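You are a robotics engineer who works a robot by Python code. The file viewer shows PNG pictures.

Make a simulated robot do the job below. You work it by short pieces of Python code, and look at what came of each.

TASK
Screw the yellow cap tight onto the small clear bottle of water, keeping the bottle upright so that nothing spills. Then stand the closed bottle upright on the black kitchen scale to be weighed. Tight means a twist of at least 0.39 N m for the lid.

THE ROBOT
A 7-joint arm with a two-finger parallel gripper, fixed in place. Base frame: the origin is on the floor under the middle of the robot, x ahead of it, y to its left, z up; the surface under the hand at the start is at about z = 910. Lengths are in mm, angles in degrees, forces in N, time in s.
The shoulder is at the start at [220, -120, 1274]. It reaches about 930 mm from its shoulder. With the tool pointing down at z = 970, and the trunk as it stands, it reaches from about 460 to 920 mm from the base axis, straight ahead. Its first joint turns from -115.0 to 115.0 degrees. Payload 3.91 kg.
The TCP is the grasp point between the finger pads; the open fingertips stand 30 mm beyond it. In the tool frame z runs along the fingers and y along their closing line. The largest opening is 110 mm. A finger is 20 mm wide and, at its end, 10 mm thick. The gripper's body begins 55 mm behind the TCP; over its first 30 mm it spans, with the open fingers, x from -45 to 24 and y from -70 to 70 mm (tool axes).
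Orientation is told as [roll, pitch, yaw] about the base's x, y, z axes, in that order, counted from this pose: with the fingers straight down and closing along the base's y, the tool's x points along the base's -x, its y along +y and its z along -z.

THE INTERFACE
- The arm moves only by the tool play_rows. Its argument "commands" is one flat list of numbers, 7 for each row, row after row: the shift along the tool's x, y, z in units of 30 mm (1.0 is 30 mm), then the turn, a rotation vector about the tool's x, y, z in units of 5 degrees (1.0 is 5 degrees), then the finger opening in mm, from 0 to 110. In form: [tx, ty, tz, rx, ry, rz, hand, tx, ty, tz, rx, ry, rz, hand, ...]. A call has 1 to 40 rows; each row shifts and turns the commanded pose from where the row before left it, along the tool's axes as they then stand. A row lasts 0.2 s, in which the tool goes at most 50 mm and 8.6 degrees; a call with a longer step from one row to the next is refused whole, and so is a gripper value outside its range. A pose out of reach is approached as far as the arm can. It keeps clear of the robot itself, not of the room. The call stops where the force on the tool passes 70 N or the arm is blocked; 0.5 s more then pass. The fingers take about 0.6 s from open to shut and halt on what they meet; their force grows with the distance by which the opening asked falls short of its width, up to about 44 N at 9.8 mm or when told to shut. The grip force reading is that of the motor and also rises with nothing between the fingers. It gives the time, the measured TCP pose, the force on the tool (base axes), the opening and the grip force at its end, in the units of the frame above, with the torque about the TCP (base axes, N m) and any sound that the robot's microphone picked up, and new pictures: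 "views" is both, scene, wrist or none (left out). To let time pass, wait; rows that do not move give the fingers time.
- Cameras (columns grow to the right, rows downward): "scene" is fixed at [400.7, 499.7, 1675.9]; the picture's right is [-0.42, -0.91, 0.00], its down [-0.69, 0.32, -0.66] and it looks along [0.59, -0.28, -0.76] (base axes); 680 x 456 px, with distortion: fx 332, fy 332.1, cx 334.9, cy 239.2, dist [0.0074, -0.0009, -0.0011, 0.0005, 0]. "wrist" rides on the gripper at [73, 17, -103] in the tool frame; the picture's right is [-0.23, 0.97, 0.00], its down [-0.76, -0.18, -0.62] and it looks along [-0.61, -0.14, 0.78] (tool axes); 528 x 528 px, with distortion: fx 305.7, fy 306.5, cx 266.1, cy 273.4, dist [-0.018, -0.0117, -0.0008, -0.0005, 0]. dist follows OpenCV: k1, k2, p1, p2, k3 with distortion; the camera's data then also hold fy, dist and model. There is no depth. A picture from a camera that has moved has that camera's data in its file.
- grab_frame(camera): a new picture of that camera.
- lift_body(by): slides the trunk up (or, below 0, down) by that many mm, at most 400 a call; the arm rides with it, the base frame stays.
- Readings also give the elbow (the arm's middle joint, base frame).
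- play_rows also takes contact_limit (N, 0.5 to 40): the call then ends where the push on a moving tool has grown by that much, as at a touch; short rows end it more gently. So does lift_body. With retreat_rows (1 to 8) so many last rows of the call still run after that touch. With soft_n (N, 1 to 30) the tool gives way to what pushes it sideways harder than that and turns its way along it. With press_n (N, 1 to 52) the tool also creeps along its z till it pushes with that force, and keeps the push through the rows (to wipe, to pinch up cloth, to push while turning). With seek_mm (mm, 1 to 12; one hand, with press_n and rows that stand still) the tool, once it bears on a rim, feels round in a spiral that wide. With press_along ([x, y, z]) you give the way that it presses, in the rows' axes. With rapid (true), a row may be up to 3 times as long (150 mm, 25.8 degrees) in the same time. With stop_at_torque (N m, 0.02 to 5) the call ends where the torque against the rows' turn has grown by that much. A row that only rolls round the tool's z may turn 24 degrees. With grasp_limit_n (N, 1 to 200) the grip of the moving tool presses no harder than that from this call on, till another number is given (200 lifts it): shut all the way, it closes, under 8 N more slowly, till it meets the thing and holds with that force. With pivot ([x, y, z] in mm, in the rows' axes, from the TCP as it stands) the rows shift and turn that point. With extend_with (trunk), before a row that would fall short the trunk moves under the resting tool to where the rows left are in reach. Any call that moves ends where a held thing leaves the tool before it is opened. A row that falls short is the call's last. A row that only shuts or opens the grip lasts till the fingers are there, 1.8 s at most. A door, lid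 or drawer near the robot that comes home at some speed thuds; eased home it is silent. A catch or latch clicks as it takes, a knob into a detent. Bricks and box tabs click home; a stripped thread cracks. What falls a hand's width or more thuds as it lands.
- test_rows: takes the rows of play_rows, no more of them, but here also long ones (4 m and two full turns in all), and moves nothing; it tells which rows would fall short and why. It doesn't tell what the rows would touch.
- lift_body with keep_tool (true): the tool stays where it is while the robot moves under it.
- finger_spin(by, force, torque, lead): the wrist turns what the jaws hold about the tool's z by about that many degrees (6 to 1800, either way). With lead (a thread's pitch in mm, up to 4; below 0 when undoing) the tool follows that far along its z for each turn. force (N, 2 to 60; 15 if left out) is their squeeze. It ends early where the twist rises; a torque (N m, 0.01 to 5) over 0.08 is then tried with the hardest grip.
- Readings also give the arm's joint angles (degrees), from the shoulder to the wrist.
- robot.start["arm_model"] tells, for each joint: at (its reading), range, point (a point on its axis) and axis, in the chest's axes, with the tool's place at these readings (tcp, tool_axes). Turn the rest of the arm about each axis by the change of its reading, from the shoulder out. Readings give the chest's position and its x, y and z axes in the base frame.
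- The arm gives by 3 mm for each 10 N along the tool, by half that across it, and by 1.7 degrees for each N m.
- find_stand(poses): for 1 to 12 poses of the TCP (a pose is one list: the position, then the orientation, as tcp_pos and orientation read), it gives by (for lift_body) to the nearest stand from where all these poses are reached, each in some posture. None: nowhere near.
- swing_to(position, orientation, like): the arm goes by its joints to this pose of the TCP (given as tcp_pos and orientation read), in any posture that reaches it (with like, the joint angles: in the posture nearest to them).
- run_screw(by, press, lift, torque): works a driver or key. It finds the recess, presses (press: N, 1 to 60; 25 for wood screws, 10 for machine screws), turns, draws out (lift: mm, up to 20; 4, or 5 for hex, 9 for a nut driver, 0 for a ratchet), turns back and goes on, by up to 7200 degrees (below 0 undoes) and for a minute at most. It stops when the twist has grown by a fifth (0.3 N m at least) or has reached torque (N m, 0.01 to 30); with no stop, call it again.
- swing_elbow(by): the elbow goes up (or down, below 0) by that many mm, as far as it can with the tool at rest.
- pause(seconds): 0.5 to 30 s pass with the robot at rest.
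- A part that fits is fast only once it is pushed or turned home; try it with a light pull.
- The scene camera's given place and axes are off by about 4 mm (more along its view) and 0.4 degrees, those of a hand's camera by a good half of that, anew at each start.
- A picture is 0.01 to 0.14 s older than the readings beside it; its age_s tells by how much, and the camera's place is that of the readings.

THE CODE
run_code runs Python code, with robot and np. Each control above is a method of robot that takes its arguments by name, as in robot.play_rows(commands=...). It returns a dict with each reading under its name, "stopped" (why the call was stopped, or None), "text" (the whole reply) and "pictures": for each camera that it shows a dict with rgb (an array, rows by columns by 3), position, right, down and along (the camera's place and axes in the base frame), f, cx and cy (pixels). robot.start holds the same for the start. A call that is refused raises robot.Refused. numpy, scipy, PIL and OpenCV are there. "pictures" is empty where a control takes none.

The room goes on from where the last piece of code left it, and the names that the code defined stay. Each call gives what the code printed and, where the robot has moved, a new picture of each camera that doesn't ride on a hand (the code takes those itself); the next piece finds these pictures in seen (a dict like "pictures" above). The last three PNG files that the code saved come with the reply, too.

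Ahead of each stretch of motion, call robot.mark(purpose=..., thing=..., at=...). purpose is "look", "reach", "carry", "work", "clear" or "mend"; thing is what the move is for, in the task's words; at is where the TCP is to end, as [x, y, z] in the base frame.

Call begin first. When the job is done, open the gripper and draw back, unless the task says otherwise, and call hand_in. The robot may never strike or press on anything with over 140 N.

Request:
begin()

```text
The code runs in /workdir/runs/start0.
time: 0.0
tcp_pos: [544.1, 30.8, 1351.7]
orientation: [-0.1, 0.0, 0.1]
contact_force: [-0.2, -1.1, -0.3]
ft_torque: [0.03, -0.01, -0.02]
finger_gap: 110.2
finger_force: 0.0
joint angles: [-31.0, -1.0, -5.7, 114.5, -0.1, 66.5, 25.4]
elbow: [249.2, -107.2, 1658.4]
trunk travel left (down, up): [-849.0, 141.0]
chest position: [221.1, -0.9, 1275.6]
chest axes: [[1.0, -0.0004, -0.0007], [0.0004, 1.0, 0.0004], [0.0007, -0.0004, 1.0]]
at 0 s; pictures: scene
```

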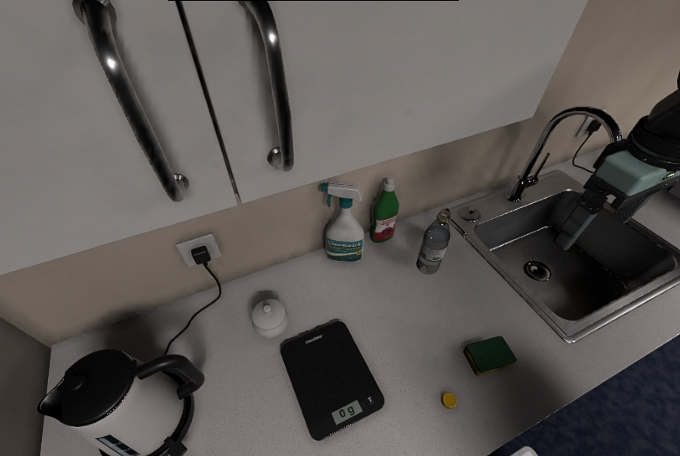

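```python
import numpy as np, cv2
from PIL import Image
print(robot.start.keys())
print(robot.start['arm_model'])
s=robot.grab_frame(camera='scene'); w=robot.grab_frame(camera='wrist')
print(s.keys()); print(s['text'])
S=s['pictures']['scene']; W0=w['pictures']['wrist']
print({k:v for k,v in S.items() if k!='rgb'})
print({k:v for k,v in W0.items() if k!='rgb'})
Image.fromarray(S['rgb']).resize((1360,912),Image.LANCZOS).save('s.png')
Image.fromarray(W0['rgb']).resize((1056,1056),Image.LANCZOS).save('w.png')
```

```text
dict_keys(['stopped', 'text', 'time', 'tcp_pos', 'orientation', 'contact_force', 'ft_torque', 'finger_gap', 'finger_force', 'joint angles', 'elbow', 'trunk travel left (down, up)', 'chest position', 'chest axes', 'pictures', 'arm_model'])
{'at': [-31.02, -1.04, -5.66, 114.5, -0.11, 66.53, 25.43], 'range': [[-112.0, 112.0], [-18.0, 155.0], [-147.0, 147.0], [2.0, 147.0], [-164.0, 164.0], [-115.0, 115.0], [-172.0, 172.0]], 'point': [[-0.8, -119.6, -99.6], [-0.9, -119.5, 0.4], [-2.7, -120.6, 114.9], [27.3, -106.7, 382.7], [130.7, -57.7, 374.5], [321.4, 32.9, 282.9], [321.5, 32.9, 212.9]], 'axis': [[0.0007, -0.0004, -1.0], [-0.5154, 0.857, -0.0007], [-0.0162, -0.009, 0.9998], [-0.4284, 0.9036, 0.0012], [0.8288, 0.3934, -0.3978], [-0.429, 0.9033, -0.0006], [0.0007, -0.0003, -1.0]], 'slides': [False, False, False, False, False, False, False], 'tcp': [321.6, 32.8, 77.9], 'tool_axes': [[-1.0, 0.0004, -0.0007], [0.0004, 1.0, -0.0003], [0.0007, -0.0003, -1.0]]}
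dict_keys(['stopped', 'text', 'taken', 'pictures'])
taken
{'position': array([ 400.7,  499.7, 1675.9]), 'right': array([-0.4205, -0.9073,  0.    ]), 'down': array([-0.6853,  0.3176, -0.6553]), 'along': array([ 0.5945, -0.2756, -0.7554]), 'f': 332.0, 'cx': 334.9, 'cy': 239.2, 'fy': 332.1, 'dist': array([ 0.0074, -0.0009, -0.0011,  0.0005,  0.    ]), 'model': 'radial', 'age_s': 0.058}
{'position': array([ 471.3,   48.4, 1453.4]), 'right': array([2.282e-01, 9.736e-01, 6.000e-04]), 'down': array([ 0.7619, -0.179 ,  0.6225]), 'along': array([ 0.6063, -0.1416, -0.7826]), 'f': 305.7, 'cx': 266.1, 'cy': 273.4, 'fy': 306.5, 'dist': array([-0.018 , -0.0117, -0.0008, -0.0005,  0.    ]), 'model': 'radial', 'age_s': 0.036}
at 0 s; pictures: s.png, w.png
```

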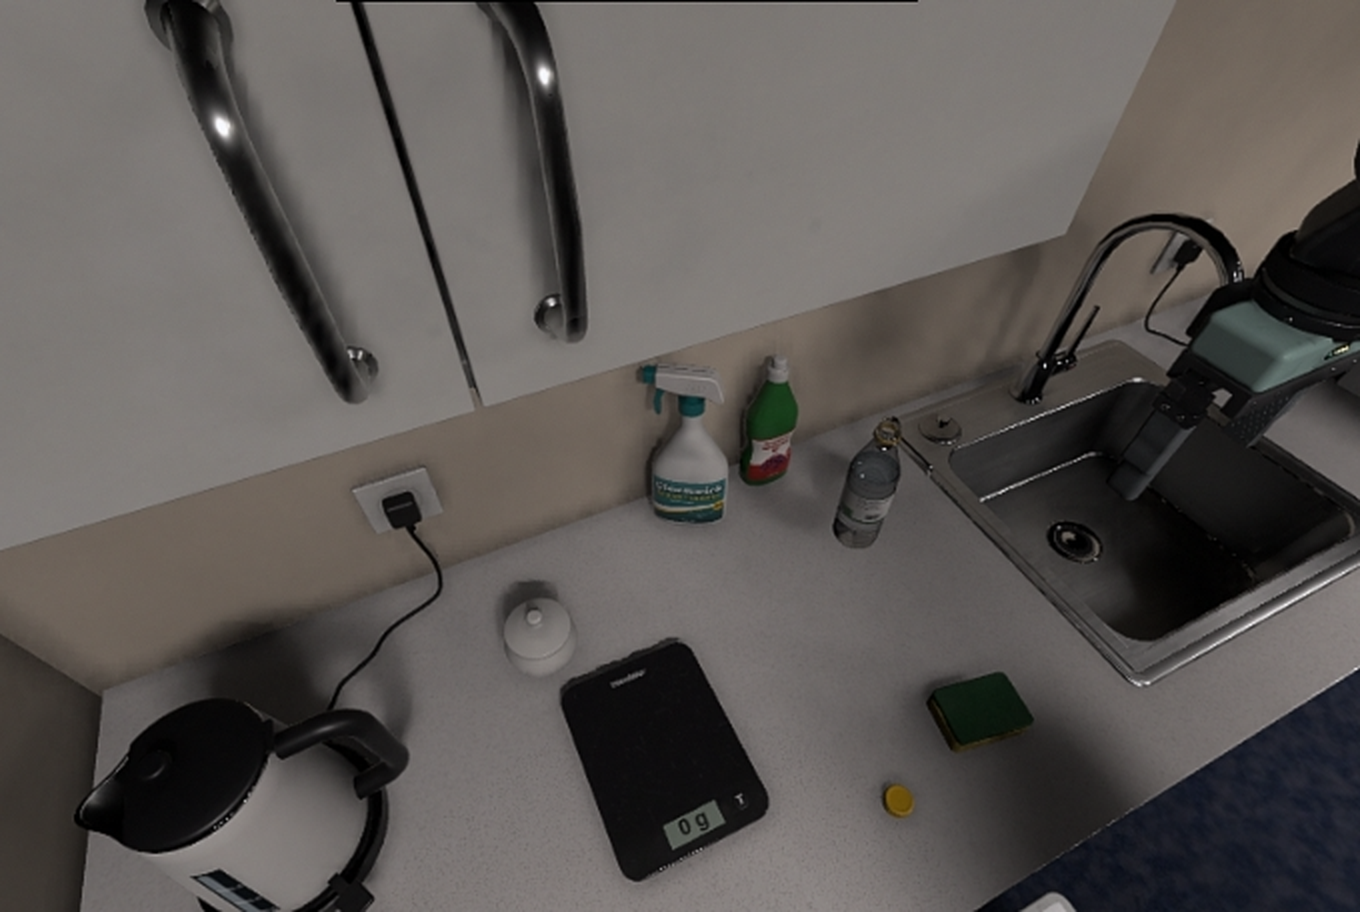

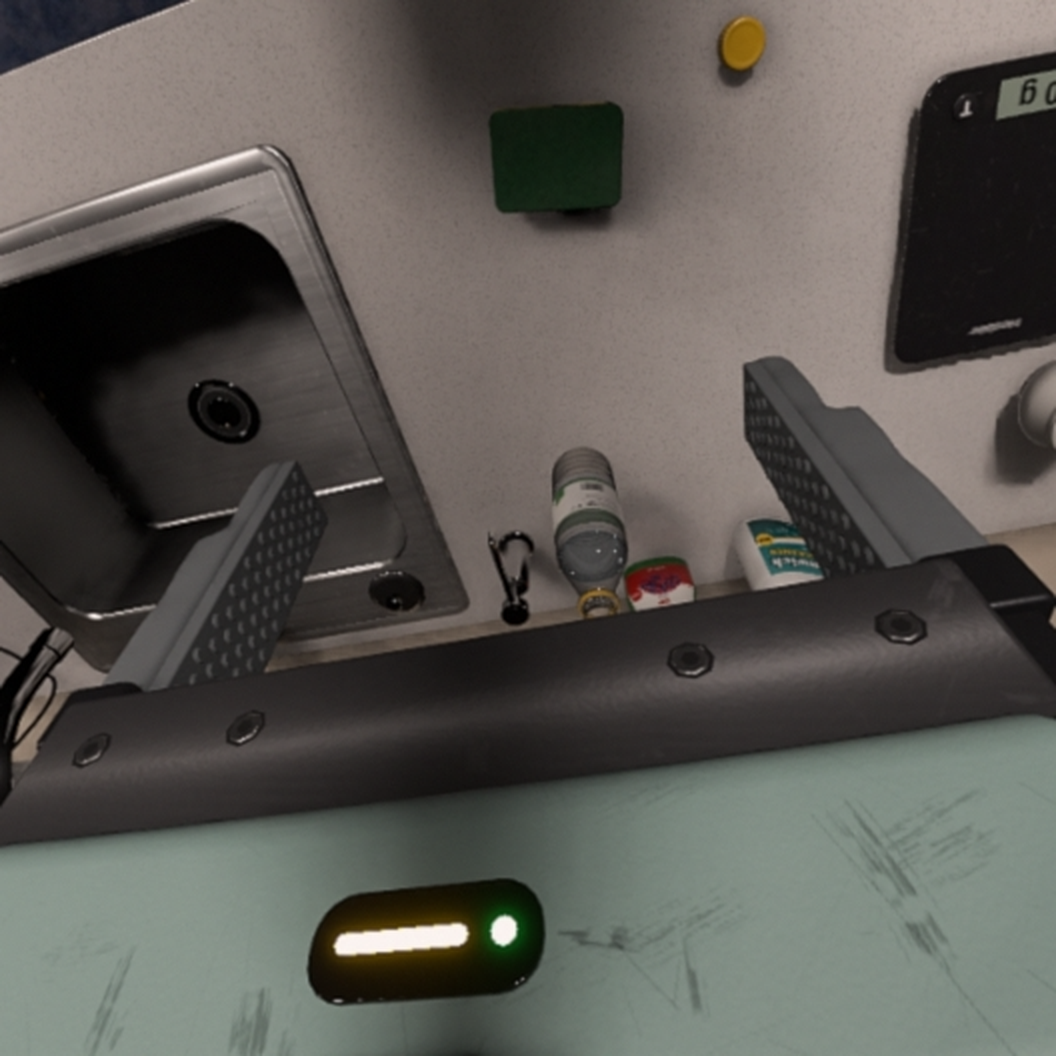

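```python
def crop(P,x0,y0,x1,y1,k,name,gain=1.0):
    im=Image.fromarray(np.clip(P['rgb'].astype(float)*gain,0,255).astype(np.uint8)).crop((x0,y0,x1,y1)).resize(((x1-x0)*k,(y1-y0)*k),Image.BICUBIC); im.save(name); return im
def ray(P,u,v):
    K=np.array([[P['f'],0,P['cx']],[0,P.get('fy',P['f']),P['cy']],[0,0,1]])
    p=cv2.undistortPoints(np.array([[[u,v]]],float),K,np.array(P['dist'],float))[0,0]
    d=p[0]*np.array(P['right'])+p[1]*np.array(P['down'])+np.array(P['along'])
    return np.array(P['position'],float),d/np.linalg.norm(d)
def onz(P,u,v,z):
    o,d=ray(P,u,v); return o+d*(z-o[2])/d[2]
def proj(P,X):
    X=np.atleast_2d(np.array(X,float))-np.array(P['position'])
    R=np.array([P['right'],P['down'],P['along']]); c=X@R.T
    K=np.array([[P['f'],0,P['cx']],[0,P.get('fy',P['f']),P['cy']],[0,0,1]])
    return cv2.projectPoints(c,np.zeros(3),np.zeros(3),K,np.array(P['dist'],float))[0][:,0]
def tri(obs):
    A=np.zeros((3,3));b=np.zeros(3);rs=[ray(*o) for o in obs]
    for o,d in rs:
        M=np.eye(3)-np.outer(d,d);A+=M;b+=M@o
    X=np.linalg.solve(A,b)
    return X,[np.linalg.norm(np.cross(X-o,d)) for o,d in rs]
def avg(cam,n=8):
    fr=[robot.grab_frame(camera=cam)['pictures'][cam] for i in range(n)]
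    P=dict(fr[-1]); P['rgb']=np.mean([f['rgb'] for f in fr],0).astype(np.uint8); return P
S=avg('scene');W0=avg('wrist')
crop(S,395,190,495,290,10,'a.png',1.5)
crop(W0,230,210,340,320,9,'b.png',1.5)
crop(S,420,320,530,420,9,'c.png',1.5)
```

```text
at 0 s; pictures: a.png, b.png, c.png
```

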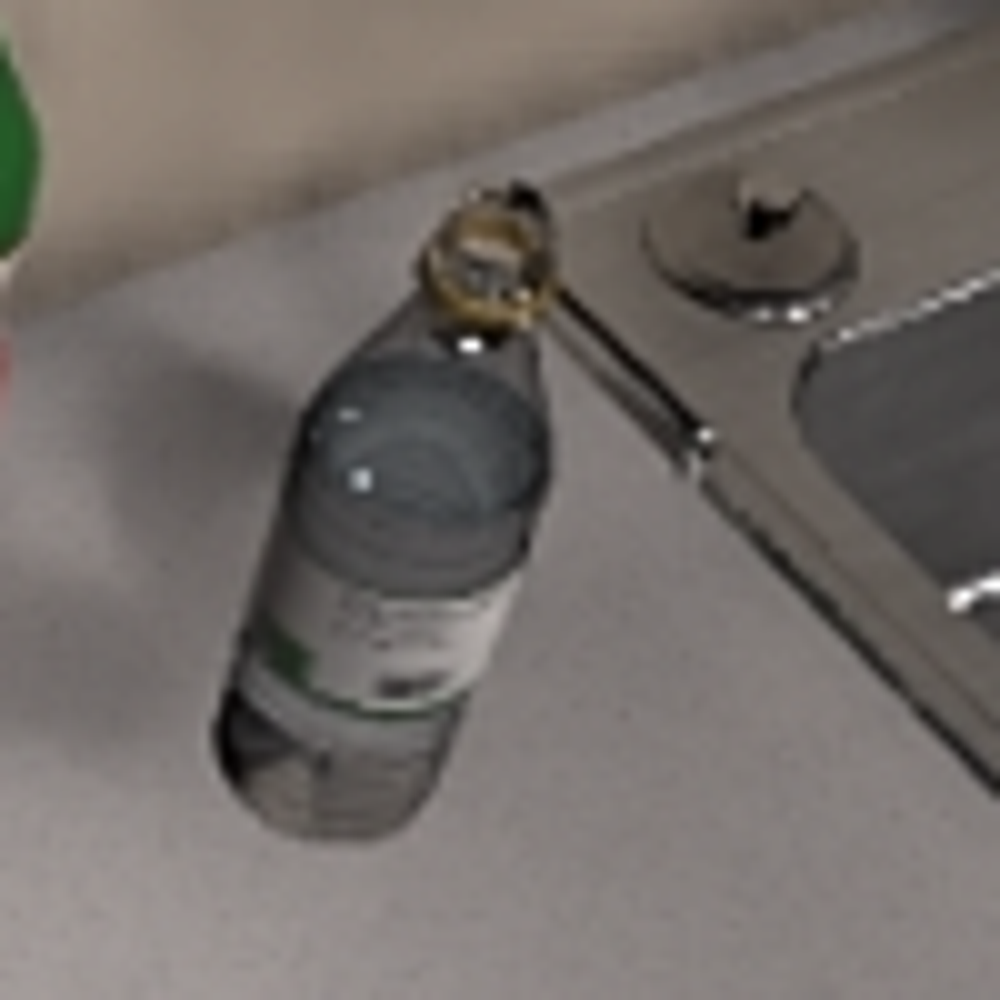

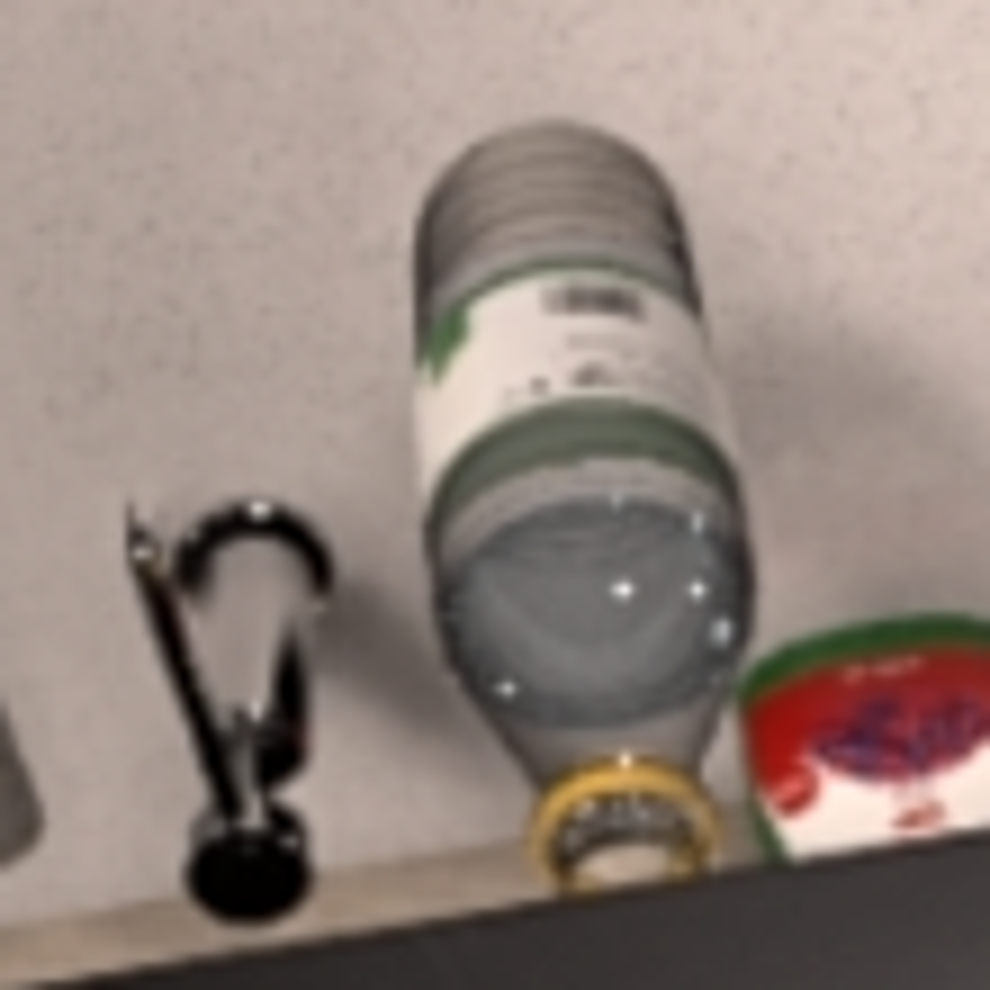

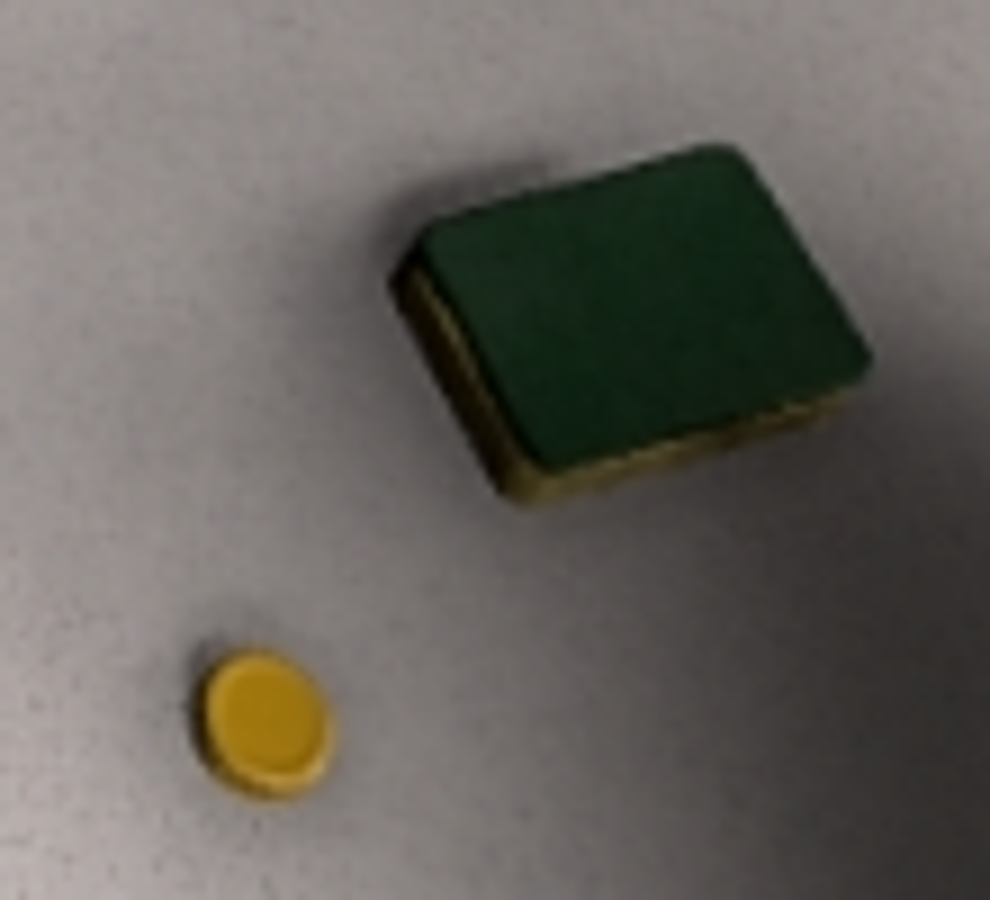

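```python
def c2p(x0,y0,k,u,v): return (x0+u/k-0.5,y0+v/k-0.5)
crop(W0,345,0,400,55,16,'a.png',1.3)
capS=c2p(420,320,9,267,715)
print('cap',tri([(S,*capS),(W0,371,21)]))
neckS=c2p(395,190,10,487,265); neckW=c2p(230,210,9,625,838)
print('ring',tri([(S,*neckS),(W0,*neckW)]))
print('pump',tri([(S,*c2p(395,190,10,515,205)),(W0,*c2p(230,210,9,248,875))]))
print('spout',tri([(S,*c2p(395,190,10,705,435)),(W0,*c2p(230,210,9,145,550))]))
print('T',tri([(S,370.2,399.5),(W0,483.5,53)]))
print('logo',tri([(S,313.5,339),(W0,497.5,163)]))
print('drain',tri([(S,537.5,270.5),(W0,111.5,205.5)]))
print('plug',tri([(S,470,214),(W0,198,295.5)]))
for p in [(280,343),(343,319),(386,404),(315,442)]: print(onz(S,*p,930))
print('base',onz(S,*c2p(395,190,10,330,745),910), onz(W0,*c2p(230,210,9,555,230),910))
print('sponge',[onz(S,*c2p(420,320,9,*p),940).round() for p in [(420,230),(730,140),(875,365),(545,475)]])
print('wall',[onz(S,*p,910).round() for p in [(52,345),(300,256),(400,221)]])
print('front',[onz(S,*p,910).round() for p in [(490,455),(679,335)]])
crop(S,260,300,410,450,6,'b.png',1.8)
```

```text
cap (array([488.08776259, 192.09317593, 917.84314757]), [np.float64(1.8473581327102977), np.float64(1.8473581327101785)])
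ring (array([ 807.38970365,   22.80491542, 1106.4045307 ]), [np.float64(1.0888711755648326), np.float64(1.088871175565309)])
pump (array([ 879.40136421,  -65.1542413 , 1025.92655029]), [np.float64(0.04102968420671014), np.float64(0.04102968420674531)])
spout (array([ 793.92852522,  -65.01433596, 1016.87206476]), [np.float64(0.6611517886391756), np.float64(0.661151788639172)])
T (array([556.5119466 , 347.08109049, 927.67591266]), [np.float64(2.7299255518219887), np.float64(2.7299255518220042)])
logo (array([732.57383669, 403.15402527, 922.3738414 ]), [np.float64(2.804210925379639), np.float64(2.8042109253796976)])
drain (array([ 715.69559825, -410.46875235,  744.01909978]), [np.float64(2.3398017783454934), np.float64(2.3398017783457763)])
plug (array([ 915.21572317, -222.08269293,  914.63769976]), [np.float64(1.4821583219530705), np.float64(1.4821583219532175)])
[750.0618103 479.3387478 930.       ]
[743.47465891 318.82973419 930.        ]
[531.842135   321.97130212 930.        ]
[530.79612546 482.08742901 930.        ]
base [806.44246447  19.12212628 910.        ] [805.81844833  23.55779415 910.        ]
sponge [array([561.,  93., 940.]), array([547.,   4., 940.]), array([487.,  14., 940.]), array([500., 106., 940.])]
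wall [array([984., 973., 910.]), array([987., 340., 910.]), array([986.,  -1., 910.])]
front [array([371., 181., 910.]), array([ 372., -407.,  910.])]
at 0 s; pictures: a.png, b.png
```

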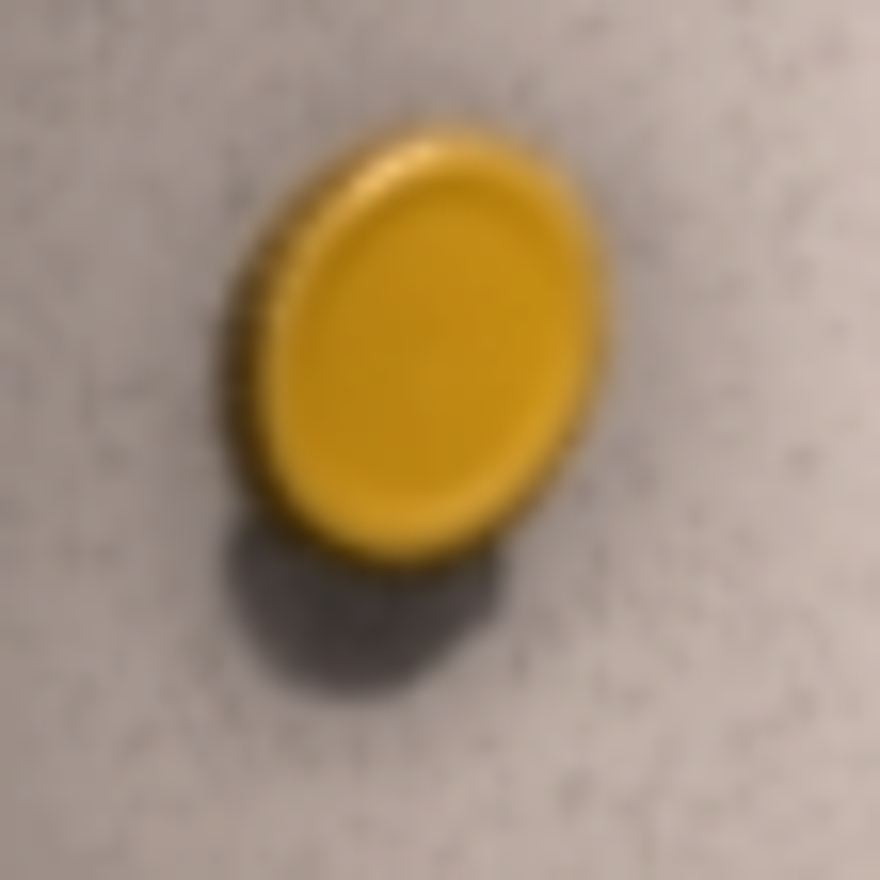

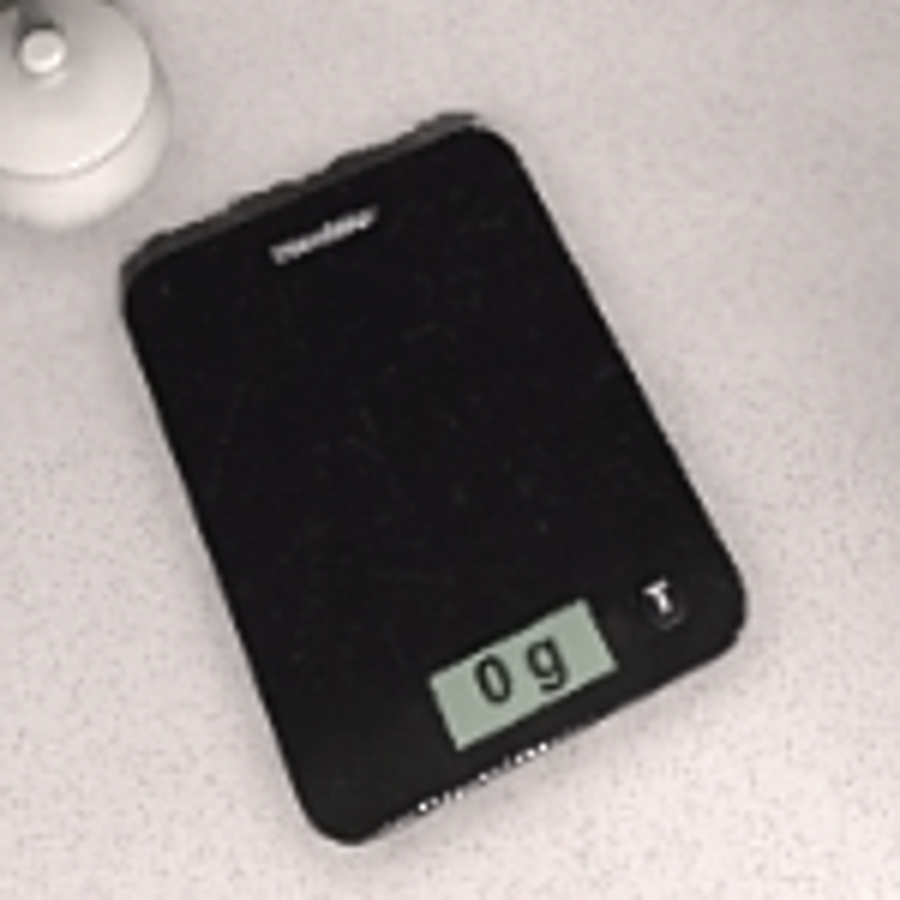

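```python
def onx(P,u,v,x):
    o,d=ray(P,u,v); return o+d*(x-o[0])/d[0]
for x in (620,640,666,700,725):
    print(x,[onx(S,*p,x).round() for p in [(533,117),(238,203),(180,183),(95,7),(277,158),(588,0)]])
Image.fromarray(np.clip((S['rgb']/255.)**0.8*1.4*255,0,255).astype(np.uint8)).resize((1360,912),Image.LANCZOS).save('s.png')
print(robot.find_stand(poses=[[488,192,942,0,0,0],[807,22,1140,0,0,0],[640,400,1180,0,0,0]]))
print([onx(S,*p,986).round() for p in [(176,244),(213,233),(221,256),(187,267),(590,122)]])
```

```text
620 [array([ 620.,  157., 1486.]), array([ 620.,  487., 1486.]), array([ 620.,  522., 1520.]), array([ 620.,  525., 1628.]), array([ 620.,  448., 1520.]), array([ 620.,  160., 1593.])]
640 [array([ 640.,  126., 1469.]), array([ 640.,  486., 1469.]), array([ 640.,  524., 1506.]), array([ 640.,  527., 1623.]), array([ 640.,  444., 1505.]), array([ 640.,  129., 1586.])]
666 [array([ 666.,   85., 1446.]), array([ 666.,  484., 1447.]), array([ 666.,  527., 1487.]), array([ 666.,  530., 1618.]), array([ 666.,  438., 1487.]), array([ 666.,   88., 1576.])]
700 [array([ 700.,   32., 1417.]), array([ 700.,  483., 1417.]), array([ 700.,  531., 1463.]), array([ 700.,  534., 1610.]), array([ 700.,  430., 1463.]), array([ 700.,   36., 1563.])]
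725 [array([ 725.,   -7., 1395.]), array([ 725.,  481., 1396.]), array([ 725.,  533., 1445.]), array([ 725.,  536., 1605.]), array([ 725.,  424., 1445.]), array([ 725.,   -3., 1554.])]
{'stopped': None, 'text': 'by: 100.0', 'by': 100.0, 'pictures': {}}
[array([ 986.,  621., 1106.]), array([ 986.,  539., 1105.]), array([ 986.,  543., 1020.]), array([ 986.,  625., 1021.]), array([ 986., -731., 1076.])]
at 0 s; pictures: scene, s.png
```

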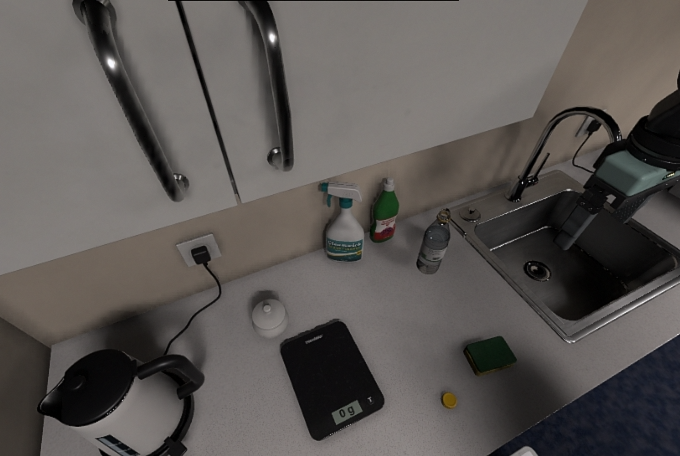

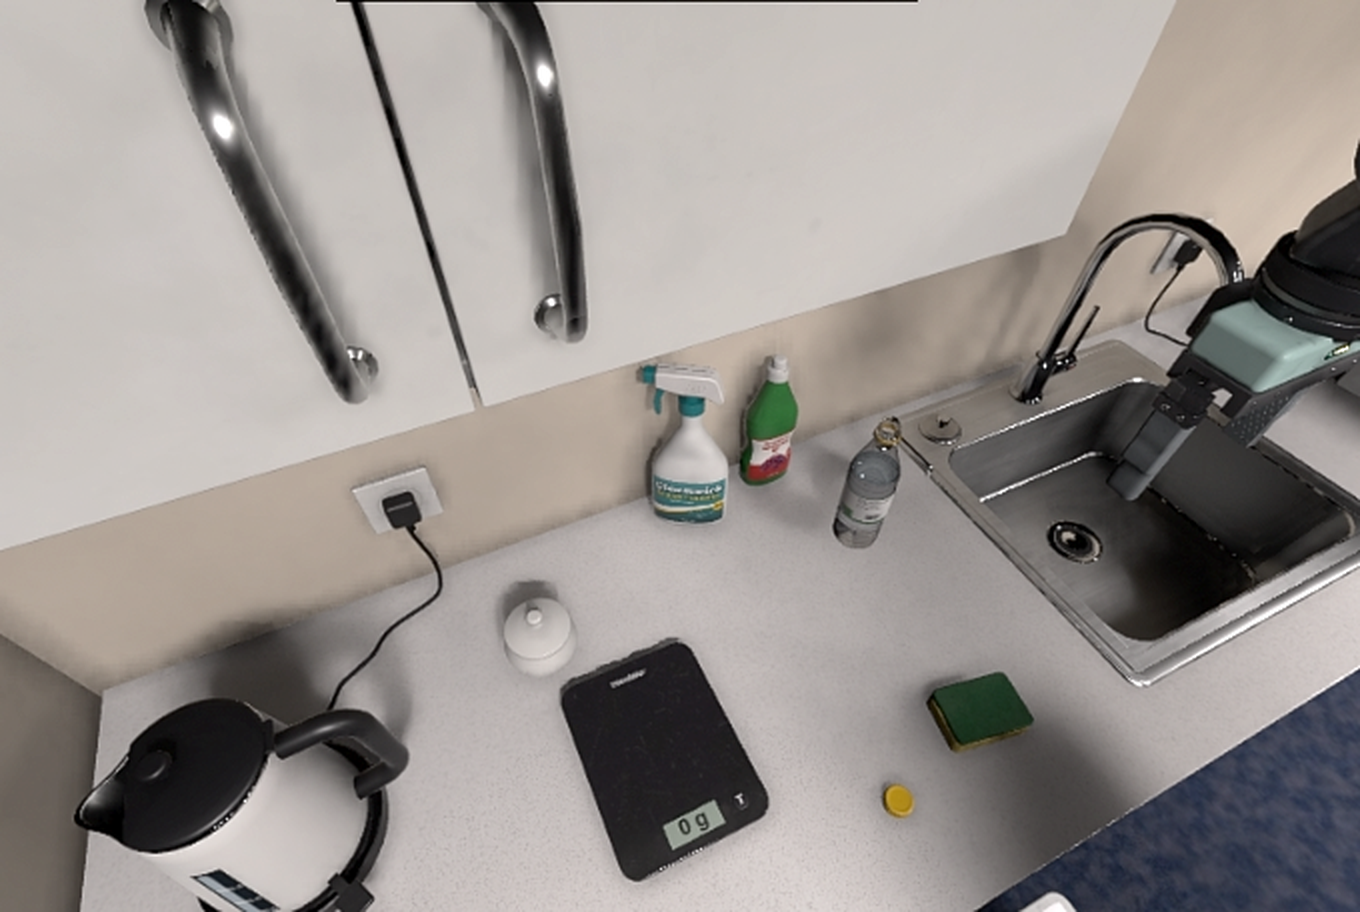

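```python
fr=np.mean([robot.grab_frame(camera='scene')['pictures']['scene']['rgb'] for i in range(24)],0)
g=fr.mean(2)
Image.fromarray(np.clip((g-60)/(140-60)*255,0,255).astype(np.uint8)).resize((1360,912),Image.BICUBIC).save('a.png')
S2=dict(S);S2['rgb']=fr
crop(S2,150,120,310,220,8,'b.png',1.6)
crop(S2,540,60,680,260,6,'c.png',2.0)
print(robot.pause.__doc__)
```

```text
None
at 0 s; pictures: a.png, b.png, c.png
```

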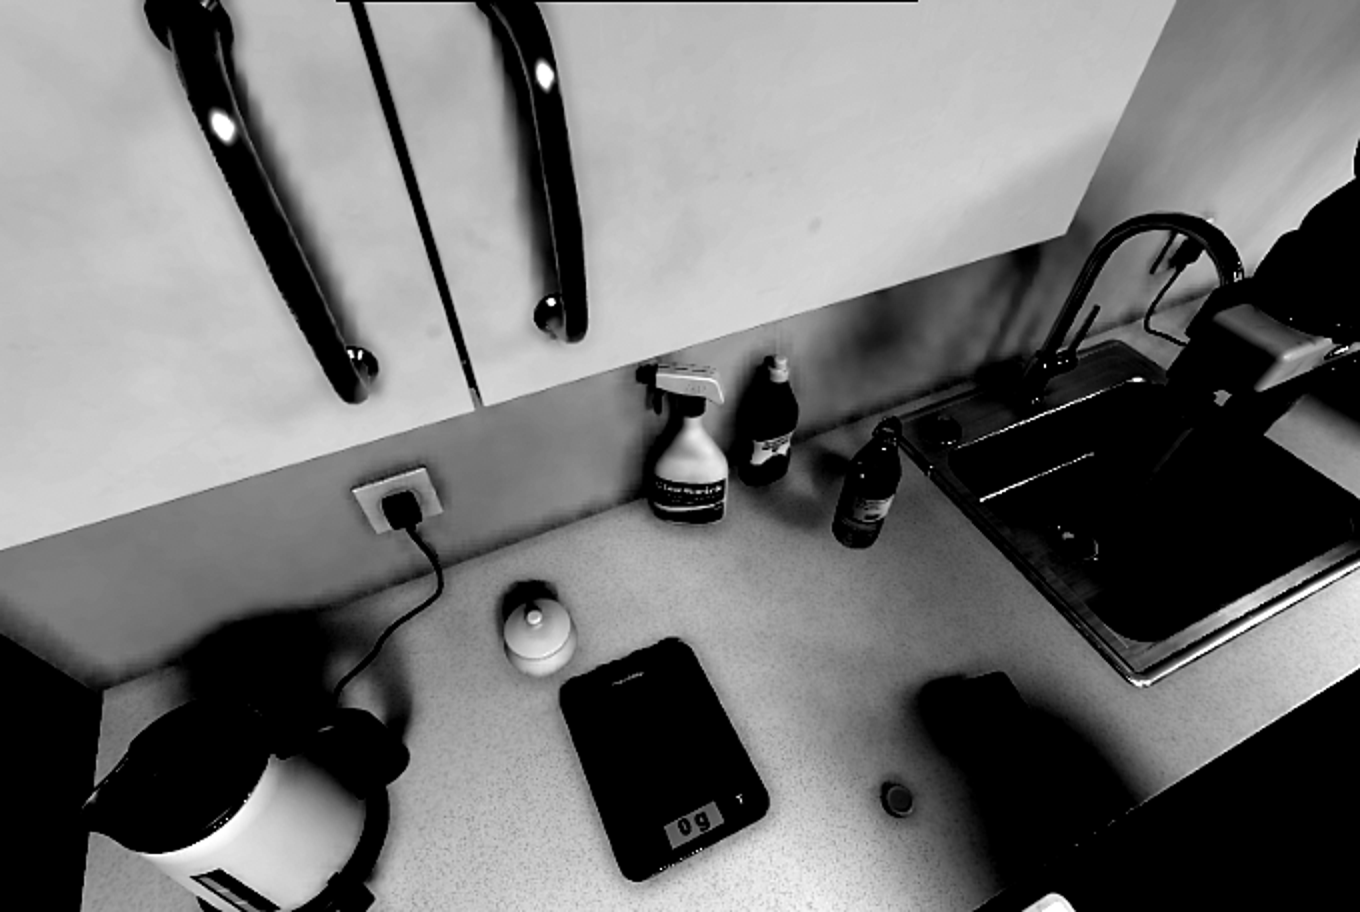

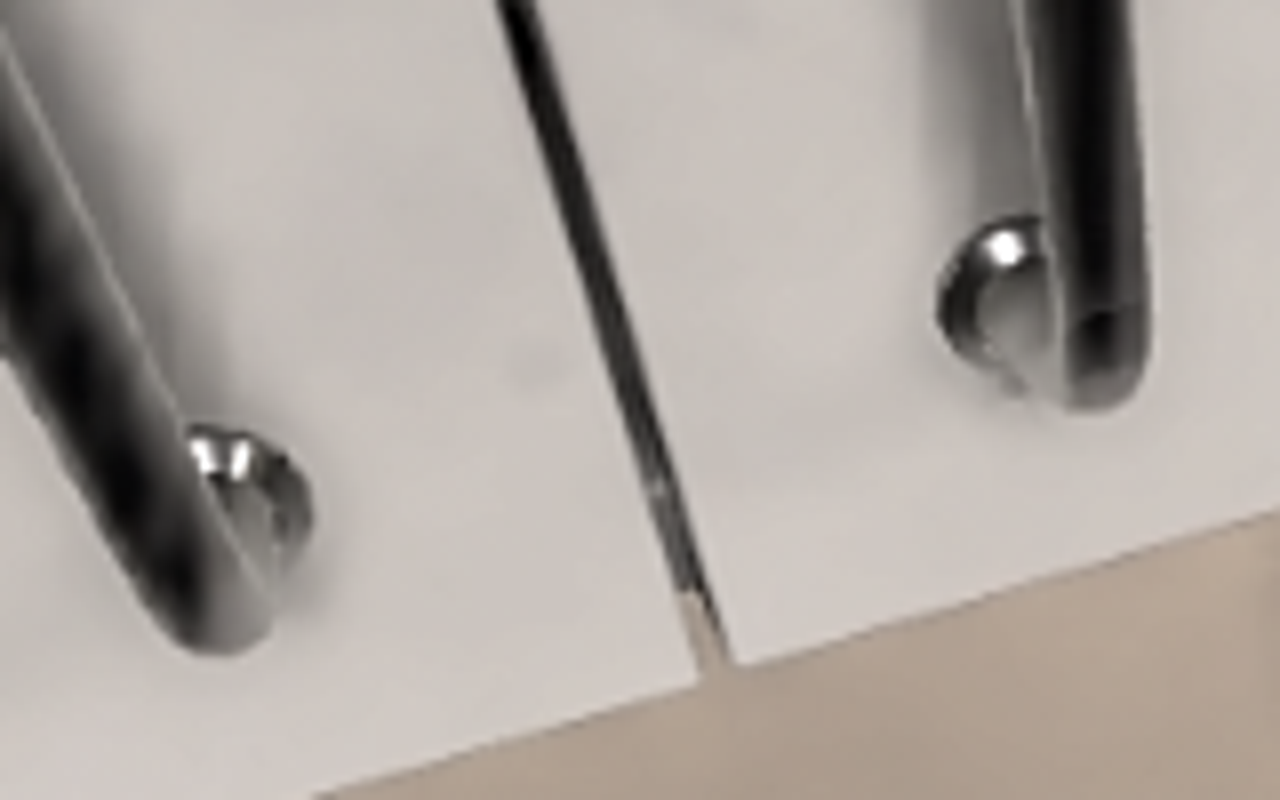

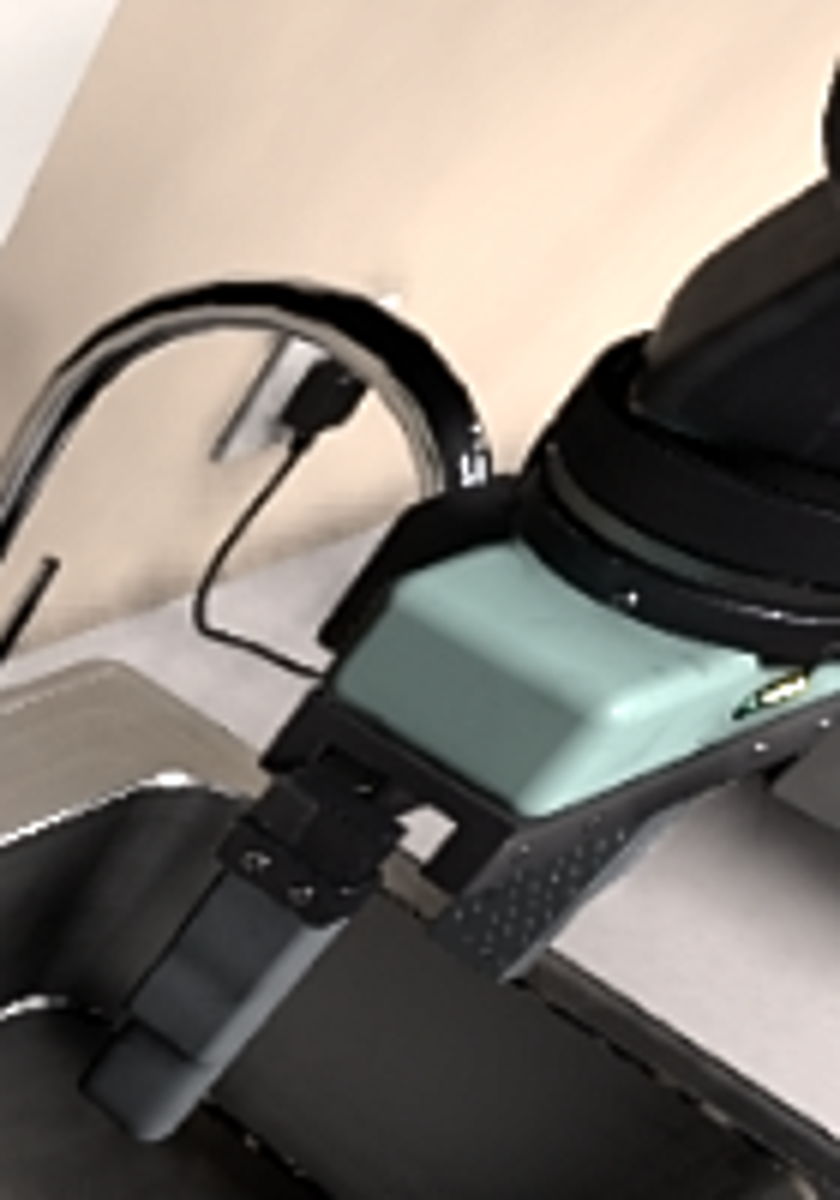

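```python
from scipy.spatial.transform import Rotation as Rot
R0=np.diag([-1.,1,-1])
def Rof(o): return Rot.from_euler('xyz',o,degrees=True).as_matrix()@R0
def rows_from(poses,p,R):
    out=[];p=np.array(p,float)
    for q,o,g in poses:
        Rn=Rof(o);q=np.array(q,float)
        out+=list(R.T@(q-p)/30)+list(Rot.from_matrix(R.T@Rn).as_rotvec(degrees=True)/5)+[g]
        p,R=q,Rn
    return [float(x) for x in out]
st=robot.start
for ps in ([488,192,942,0,0,0],[488,192,942,0,0,90],[488,192,942,0,0,150],[807,22,1140,0,0,0],[807,22,1150,0,0,160],[640,400,1180,0,0,0],[640,400,1160,0,0,-90]):
    print(ps,robot.find_stand(poses=[ps])['text'])
for yaw in (0,60,90,140):
    poses=[([488,192,1040],[0,0,yaw],60),([488,192,942],[0,0,yaw],60),([520,180,1100],[0,0,yaw],30),([807,22,1165],[0,0,160],30),([807,22,1140],[0,0,60],30),([807,22,1140],[0,0,-40],30),([807,22,1140],[0,0,-140],30),([700,100,1185],[0,0,-120],30),([640,400,1185],[0,0,-90],30)]
    print(yaw,robot.test_rows(commands=rows_from(poses,st['tcp_pos'],Rof(st['orientation']))))
```

```text
[488, 192, 942, 0, 0, 0] by: 0.0
[488, 192, 942, 0, 0, 90] by: 0.0
[488, 192, 942, 0, 0, 150] by: 0.0
[807, 22, 1140, 0, 0, 0] by: 0.0
[807, 22, 1150, 0, 0, 160] by: 0.0
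[640, 400, 1180, 0, 0, 0] by: 100.0
[640, 400, 1160, 0, 0, -90] by: 100.0
0 {'stopped': None, 'text': 'every row is in reach', 'every row is in reach': '', 'pictures': {}}
60 {'stopped': None, 'text': 'every row is in reach', 'every row is in reach': '', 'pictures': {}}
90 {'stopped': None, 'text': 'every row is in reach', 'every row is in reach': '', 'pictures': {}}
140 {'stopped': None, 'text': 'every row is in reach', 'every row is in reach': '', 'pictures': {}}
at 0 s; pictures: scene
```

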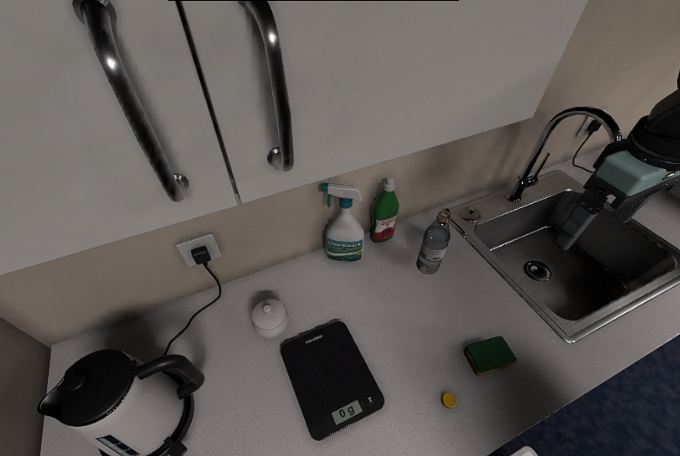

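```python
from scipy.interpolate import CubicSpline, PchipInterpolator
last=dict(robot.start)
def show(r):
    global last
    last=r; print(r['text'])
def ease(n,a=0.3):
    t=np.linspace(0,1,2001); v=np.minimum(1,np.minimum(t,1-t)/a); v=np.sin(v*np.pi/2); s=np.cumsum(v); s=(s-s[0])/(s[-1]-s[0])
    return np.interp(np.arange(1,n+1)/n,t,s)
def bez(pts,s):
    P=[np.array(p,float) for p in pts]
    while len(P)>1: P=[a*(1-s)+b*s for a,b in zip(P[:-1],P[1:])]
    return P[0]
def path(ctrl,o1,g0,g1,n,p0=None,o0=None):
    p0=np.array(last['tcp_pos'] if p0 is None else p0,float);o0=np.array(last['orientation'] if o0 is None else o0,float)
    pts=[p0]+list(ctrl); u=np.linspace(0,1,400); C=np.array([bez(pts,x) for x in u]); L=np.r_[0,np.cumsum(np.linalg.norm(np.diff(C,axis=0),axis=1))]
    poses=[(bez(pts,np.interp(s*L[-1],L,u)),o0+(np.array(o1)-o0)*s,g0+(g1-g0)*s) for s in ease(n)]
    c=rows_from(poses,p0,Rof(o0)); a=np.array(c).reshape(-1,7)
    print('max step',np.linalg.norm(a[:,:3],axis=1).max()*30,np.linalg.norm(a[:,3:6],axis=1).max()*5)
    return c
robot.mark(purpose='reach',thing='yellow cap',at=[488,192,985])
r=robot.play_rows(commands=path([[488,192,1150],[488,192,985]],[0,0,90],110,56,16),views='wrist');show(r)
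W1=avg('wrist');S1=avg('scene');r1=r
crop(W1,0,0,528,528,2,'w.png')
```

```text
max step 32.978146471209804 7.185367277222427
time: 4.4
tcp_pos: [487.4, 193.0, 984.2]
orientation: [0.2, -0.1, 89.8]
contact_force: [0.7, -0.1, -0.4]
ft_torque: [0.02, 0.01, -0.02]
finger_gap: 55.9
finger_force: 0.0
joint angles: [-43.6, 46.3, 7.2, 121.4, -22.2, 13.5, -19.6]
elbow: [434.5, 91.2, 1512.5]
joints allow a turn about the tool's z of: [280.0, -200.0]
trunk travel left (down, up): [-849.0, 141.0]
chest position: [221.3, -0.4, 1275.5]
chest axes: [[1.0, 0.0, -0.0009], [0.0, 1.0, 0.0], [0.0009, 0.0, 1.0]]
at 4 s; pictures: scene, w.png
```

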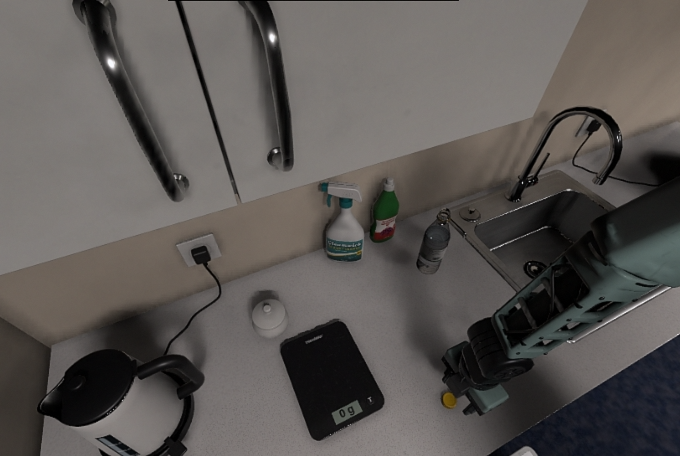

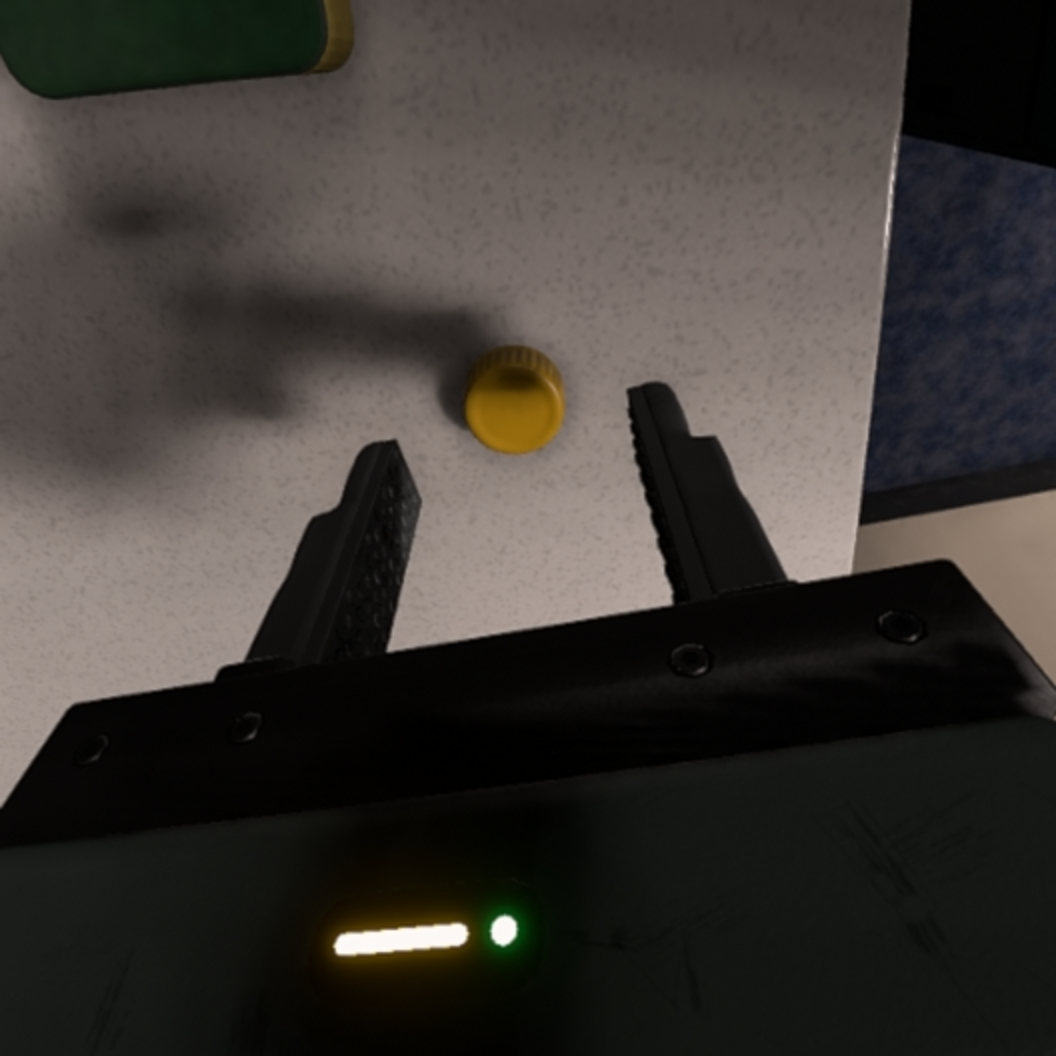

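```python
from PIL import ImageDraw
def overlay(P,box,k,curves,name,gain=1.0,gamma=1.0):
    x0,y0,x1,y1=box
    a=np.clip((P['rgb']/255.)**gamma*gain*255,0,255).astype(np.uint8)
    im=Image.fromarray(a).crop(box).resize(((x1-x0)*k,(y1-y0)*k),Image.BICUBIC);d=ImageDraw.Draw(im)
    for X,col in curves:
        for u,v in proj(P,X):
            u=(u+.5-x0)*k;v=(v+.5-y0)*k; d.ellipse((u-1.5,v-1.5,u+1.5,v+1.5),fill=col)
    im.save(name)
def circ(x,y,z,r,n=60):
    t=np.linspace(0,2*np.pi,n,endpoint=False); return np.c_[x+r*np.cos(t),y+r*np.sin(t),np.full(n,z)]
def t2b(r,X): return np.array(r['tcp_pos'])+np.atleast_2d(X)@Rof(r['orientation']).T
def tips(r):
    g=r['finger_gap']/2
    return t2b(r,[[x,s*g,30] for s in(-1,1) for x in np.linspace(-10,10,11)]+[[x,s*g,z] for s in(-1,1) for x in (-10,10) for z in range(0,30,3)])
print({k:v for k,v in W1.items() if k!='rgb'})
print(tri([(W1,257.2,204),(W0,*c2p(345,0,16,432,345))]),tri([(W1,257.2,204),(S,*capS)]))
overlay(W1,(160,150,360,290),6,[(tips(r1),'red')],'a.png',1.5,0.6)
overlay(W1,(220,160,296,236),12,[],'b.png',1.3,0.7)
overlay(W0,(110,150,430,300),4,[(tips(st),'red')],'c.png',1.3,0.8)
```

```text
{'position': array([ 471.2,  122.1, 1086.9]), 'right': array([-0.9729,  0.231 ,  0.0041]), 'down': array([0.1828, 0.7591, 0.6248]), 'along': array([ 0.1412,  0.6086, -0.7808]), 'f': 305.7, 'cx': 266.1, 'cy': 273.4, 'fy': 306.5, 'dist': array([-0.018 , -0.0117, -0.0008, -0.0005,  0.    ]), 'model': 'radial', 'age_s': 0.038}
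(array([488.83759424, 181.84811651, 958.88341992]), [np.float64(0.16287694196618652), np.float64(0.1628769419660177)]) (array([489.13034335, 195.87673209, 928.36100834]), [np.float64(4.050649508681624), np.float64(4.050649508681464)])
at 4 s; pictures: a.png, b.png, c.png
```

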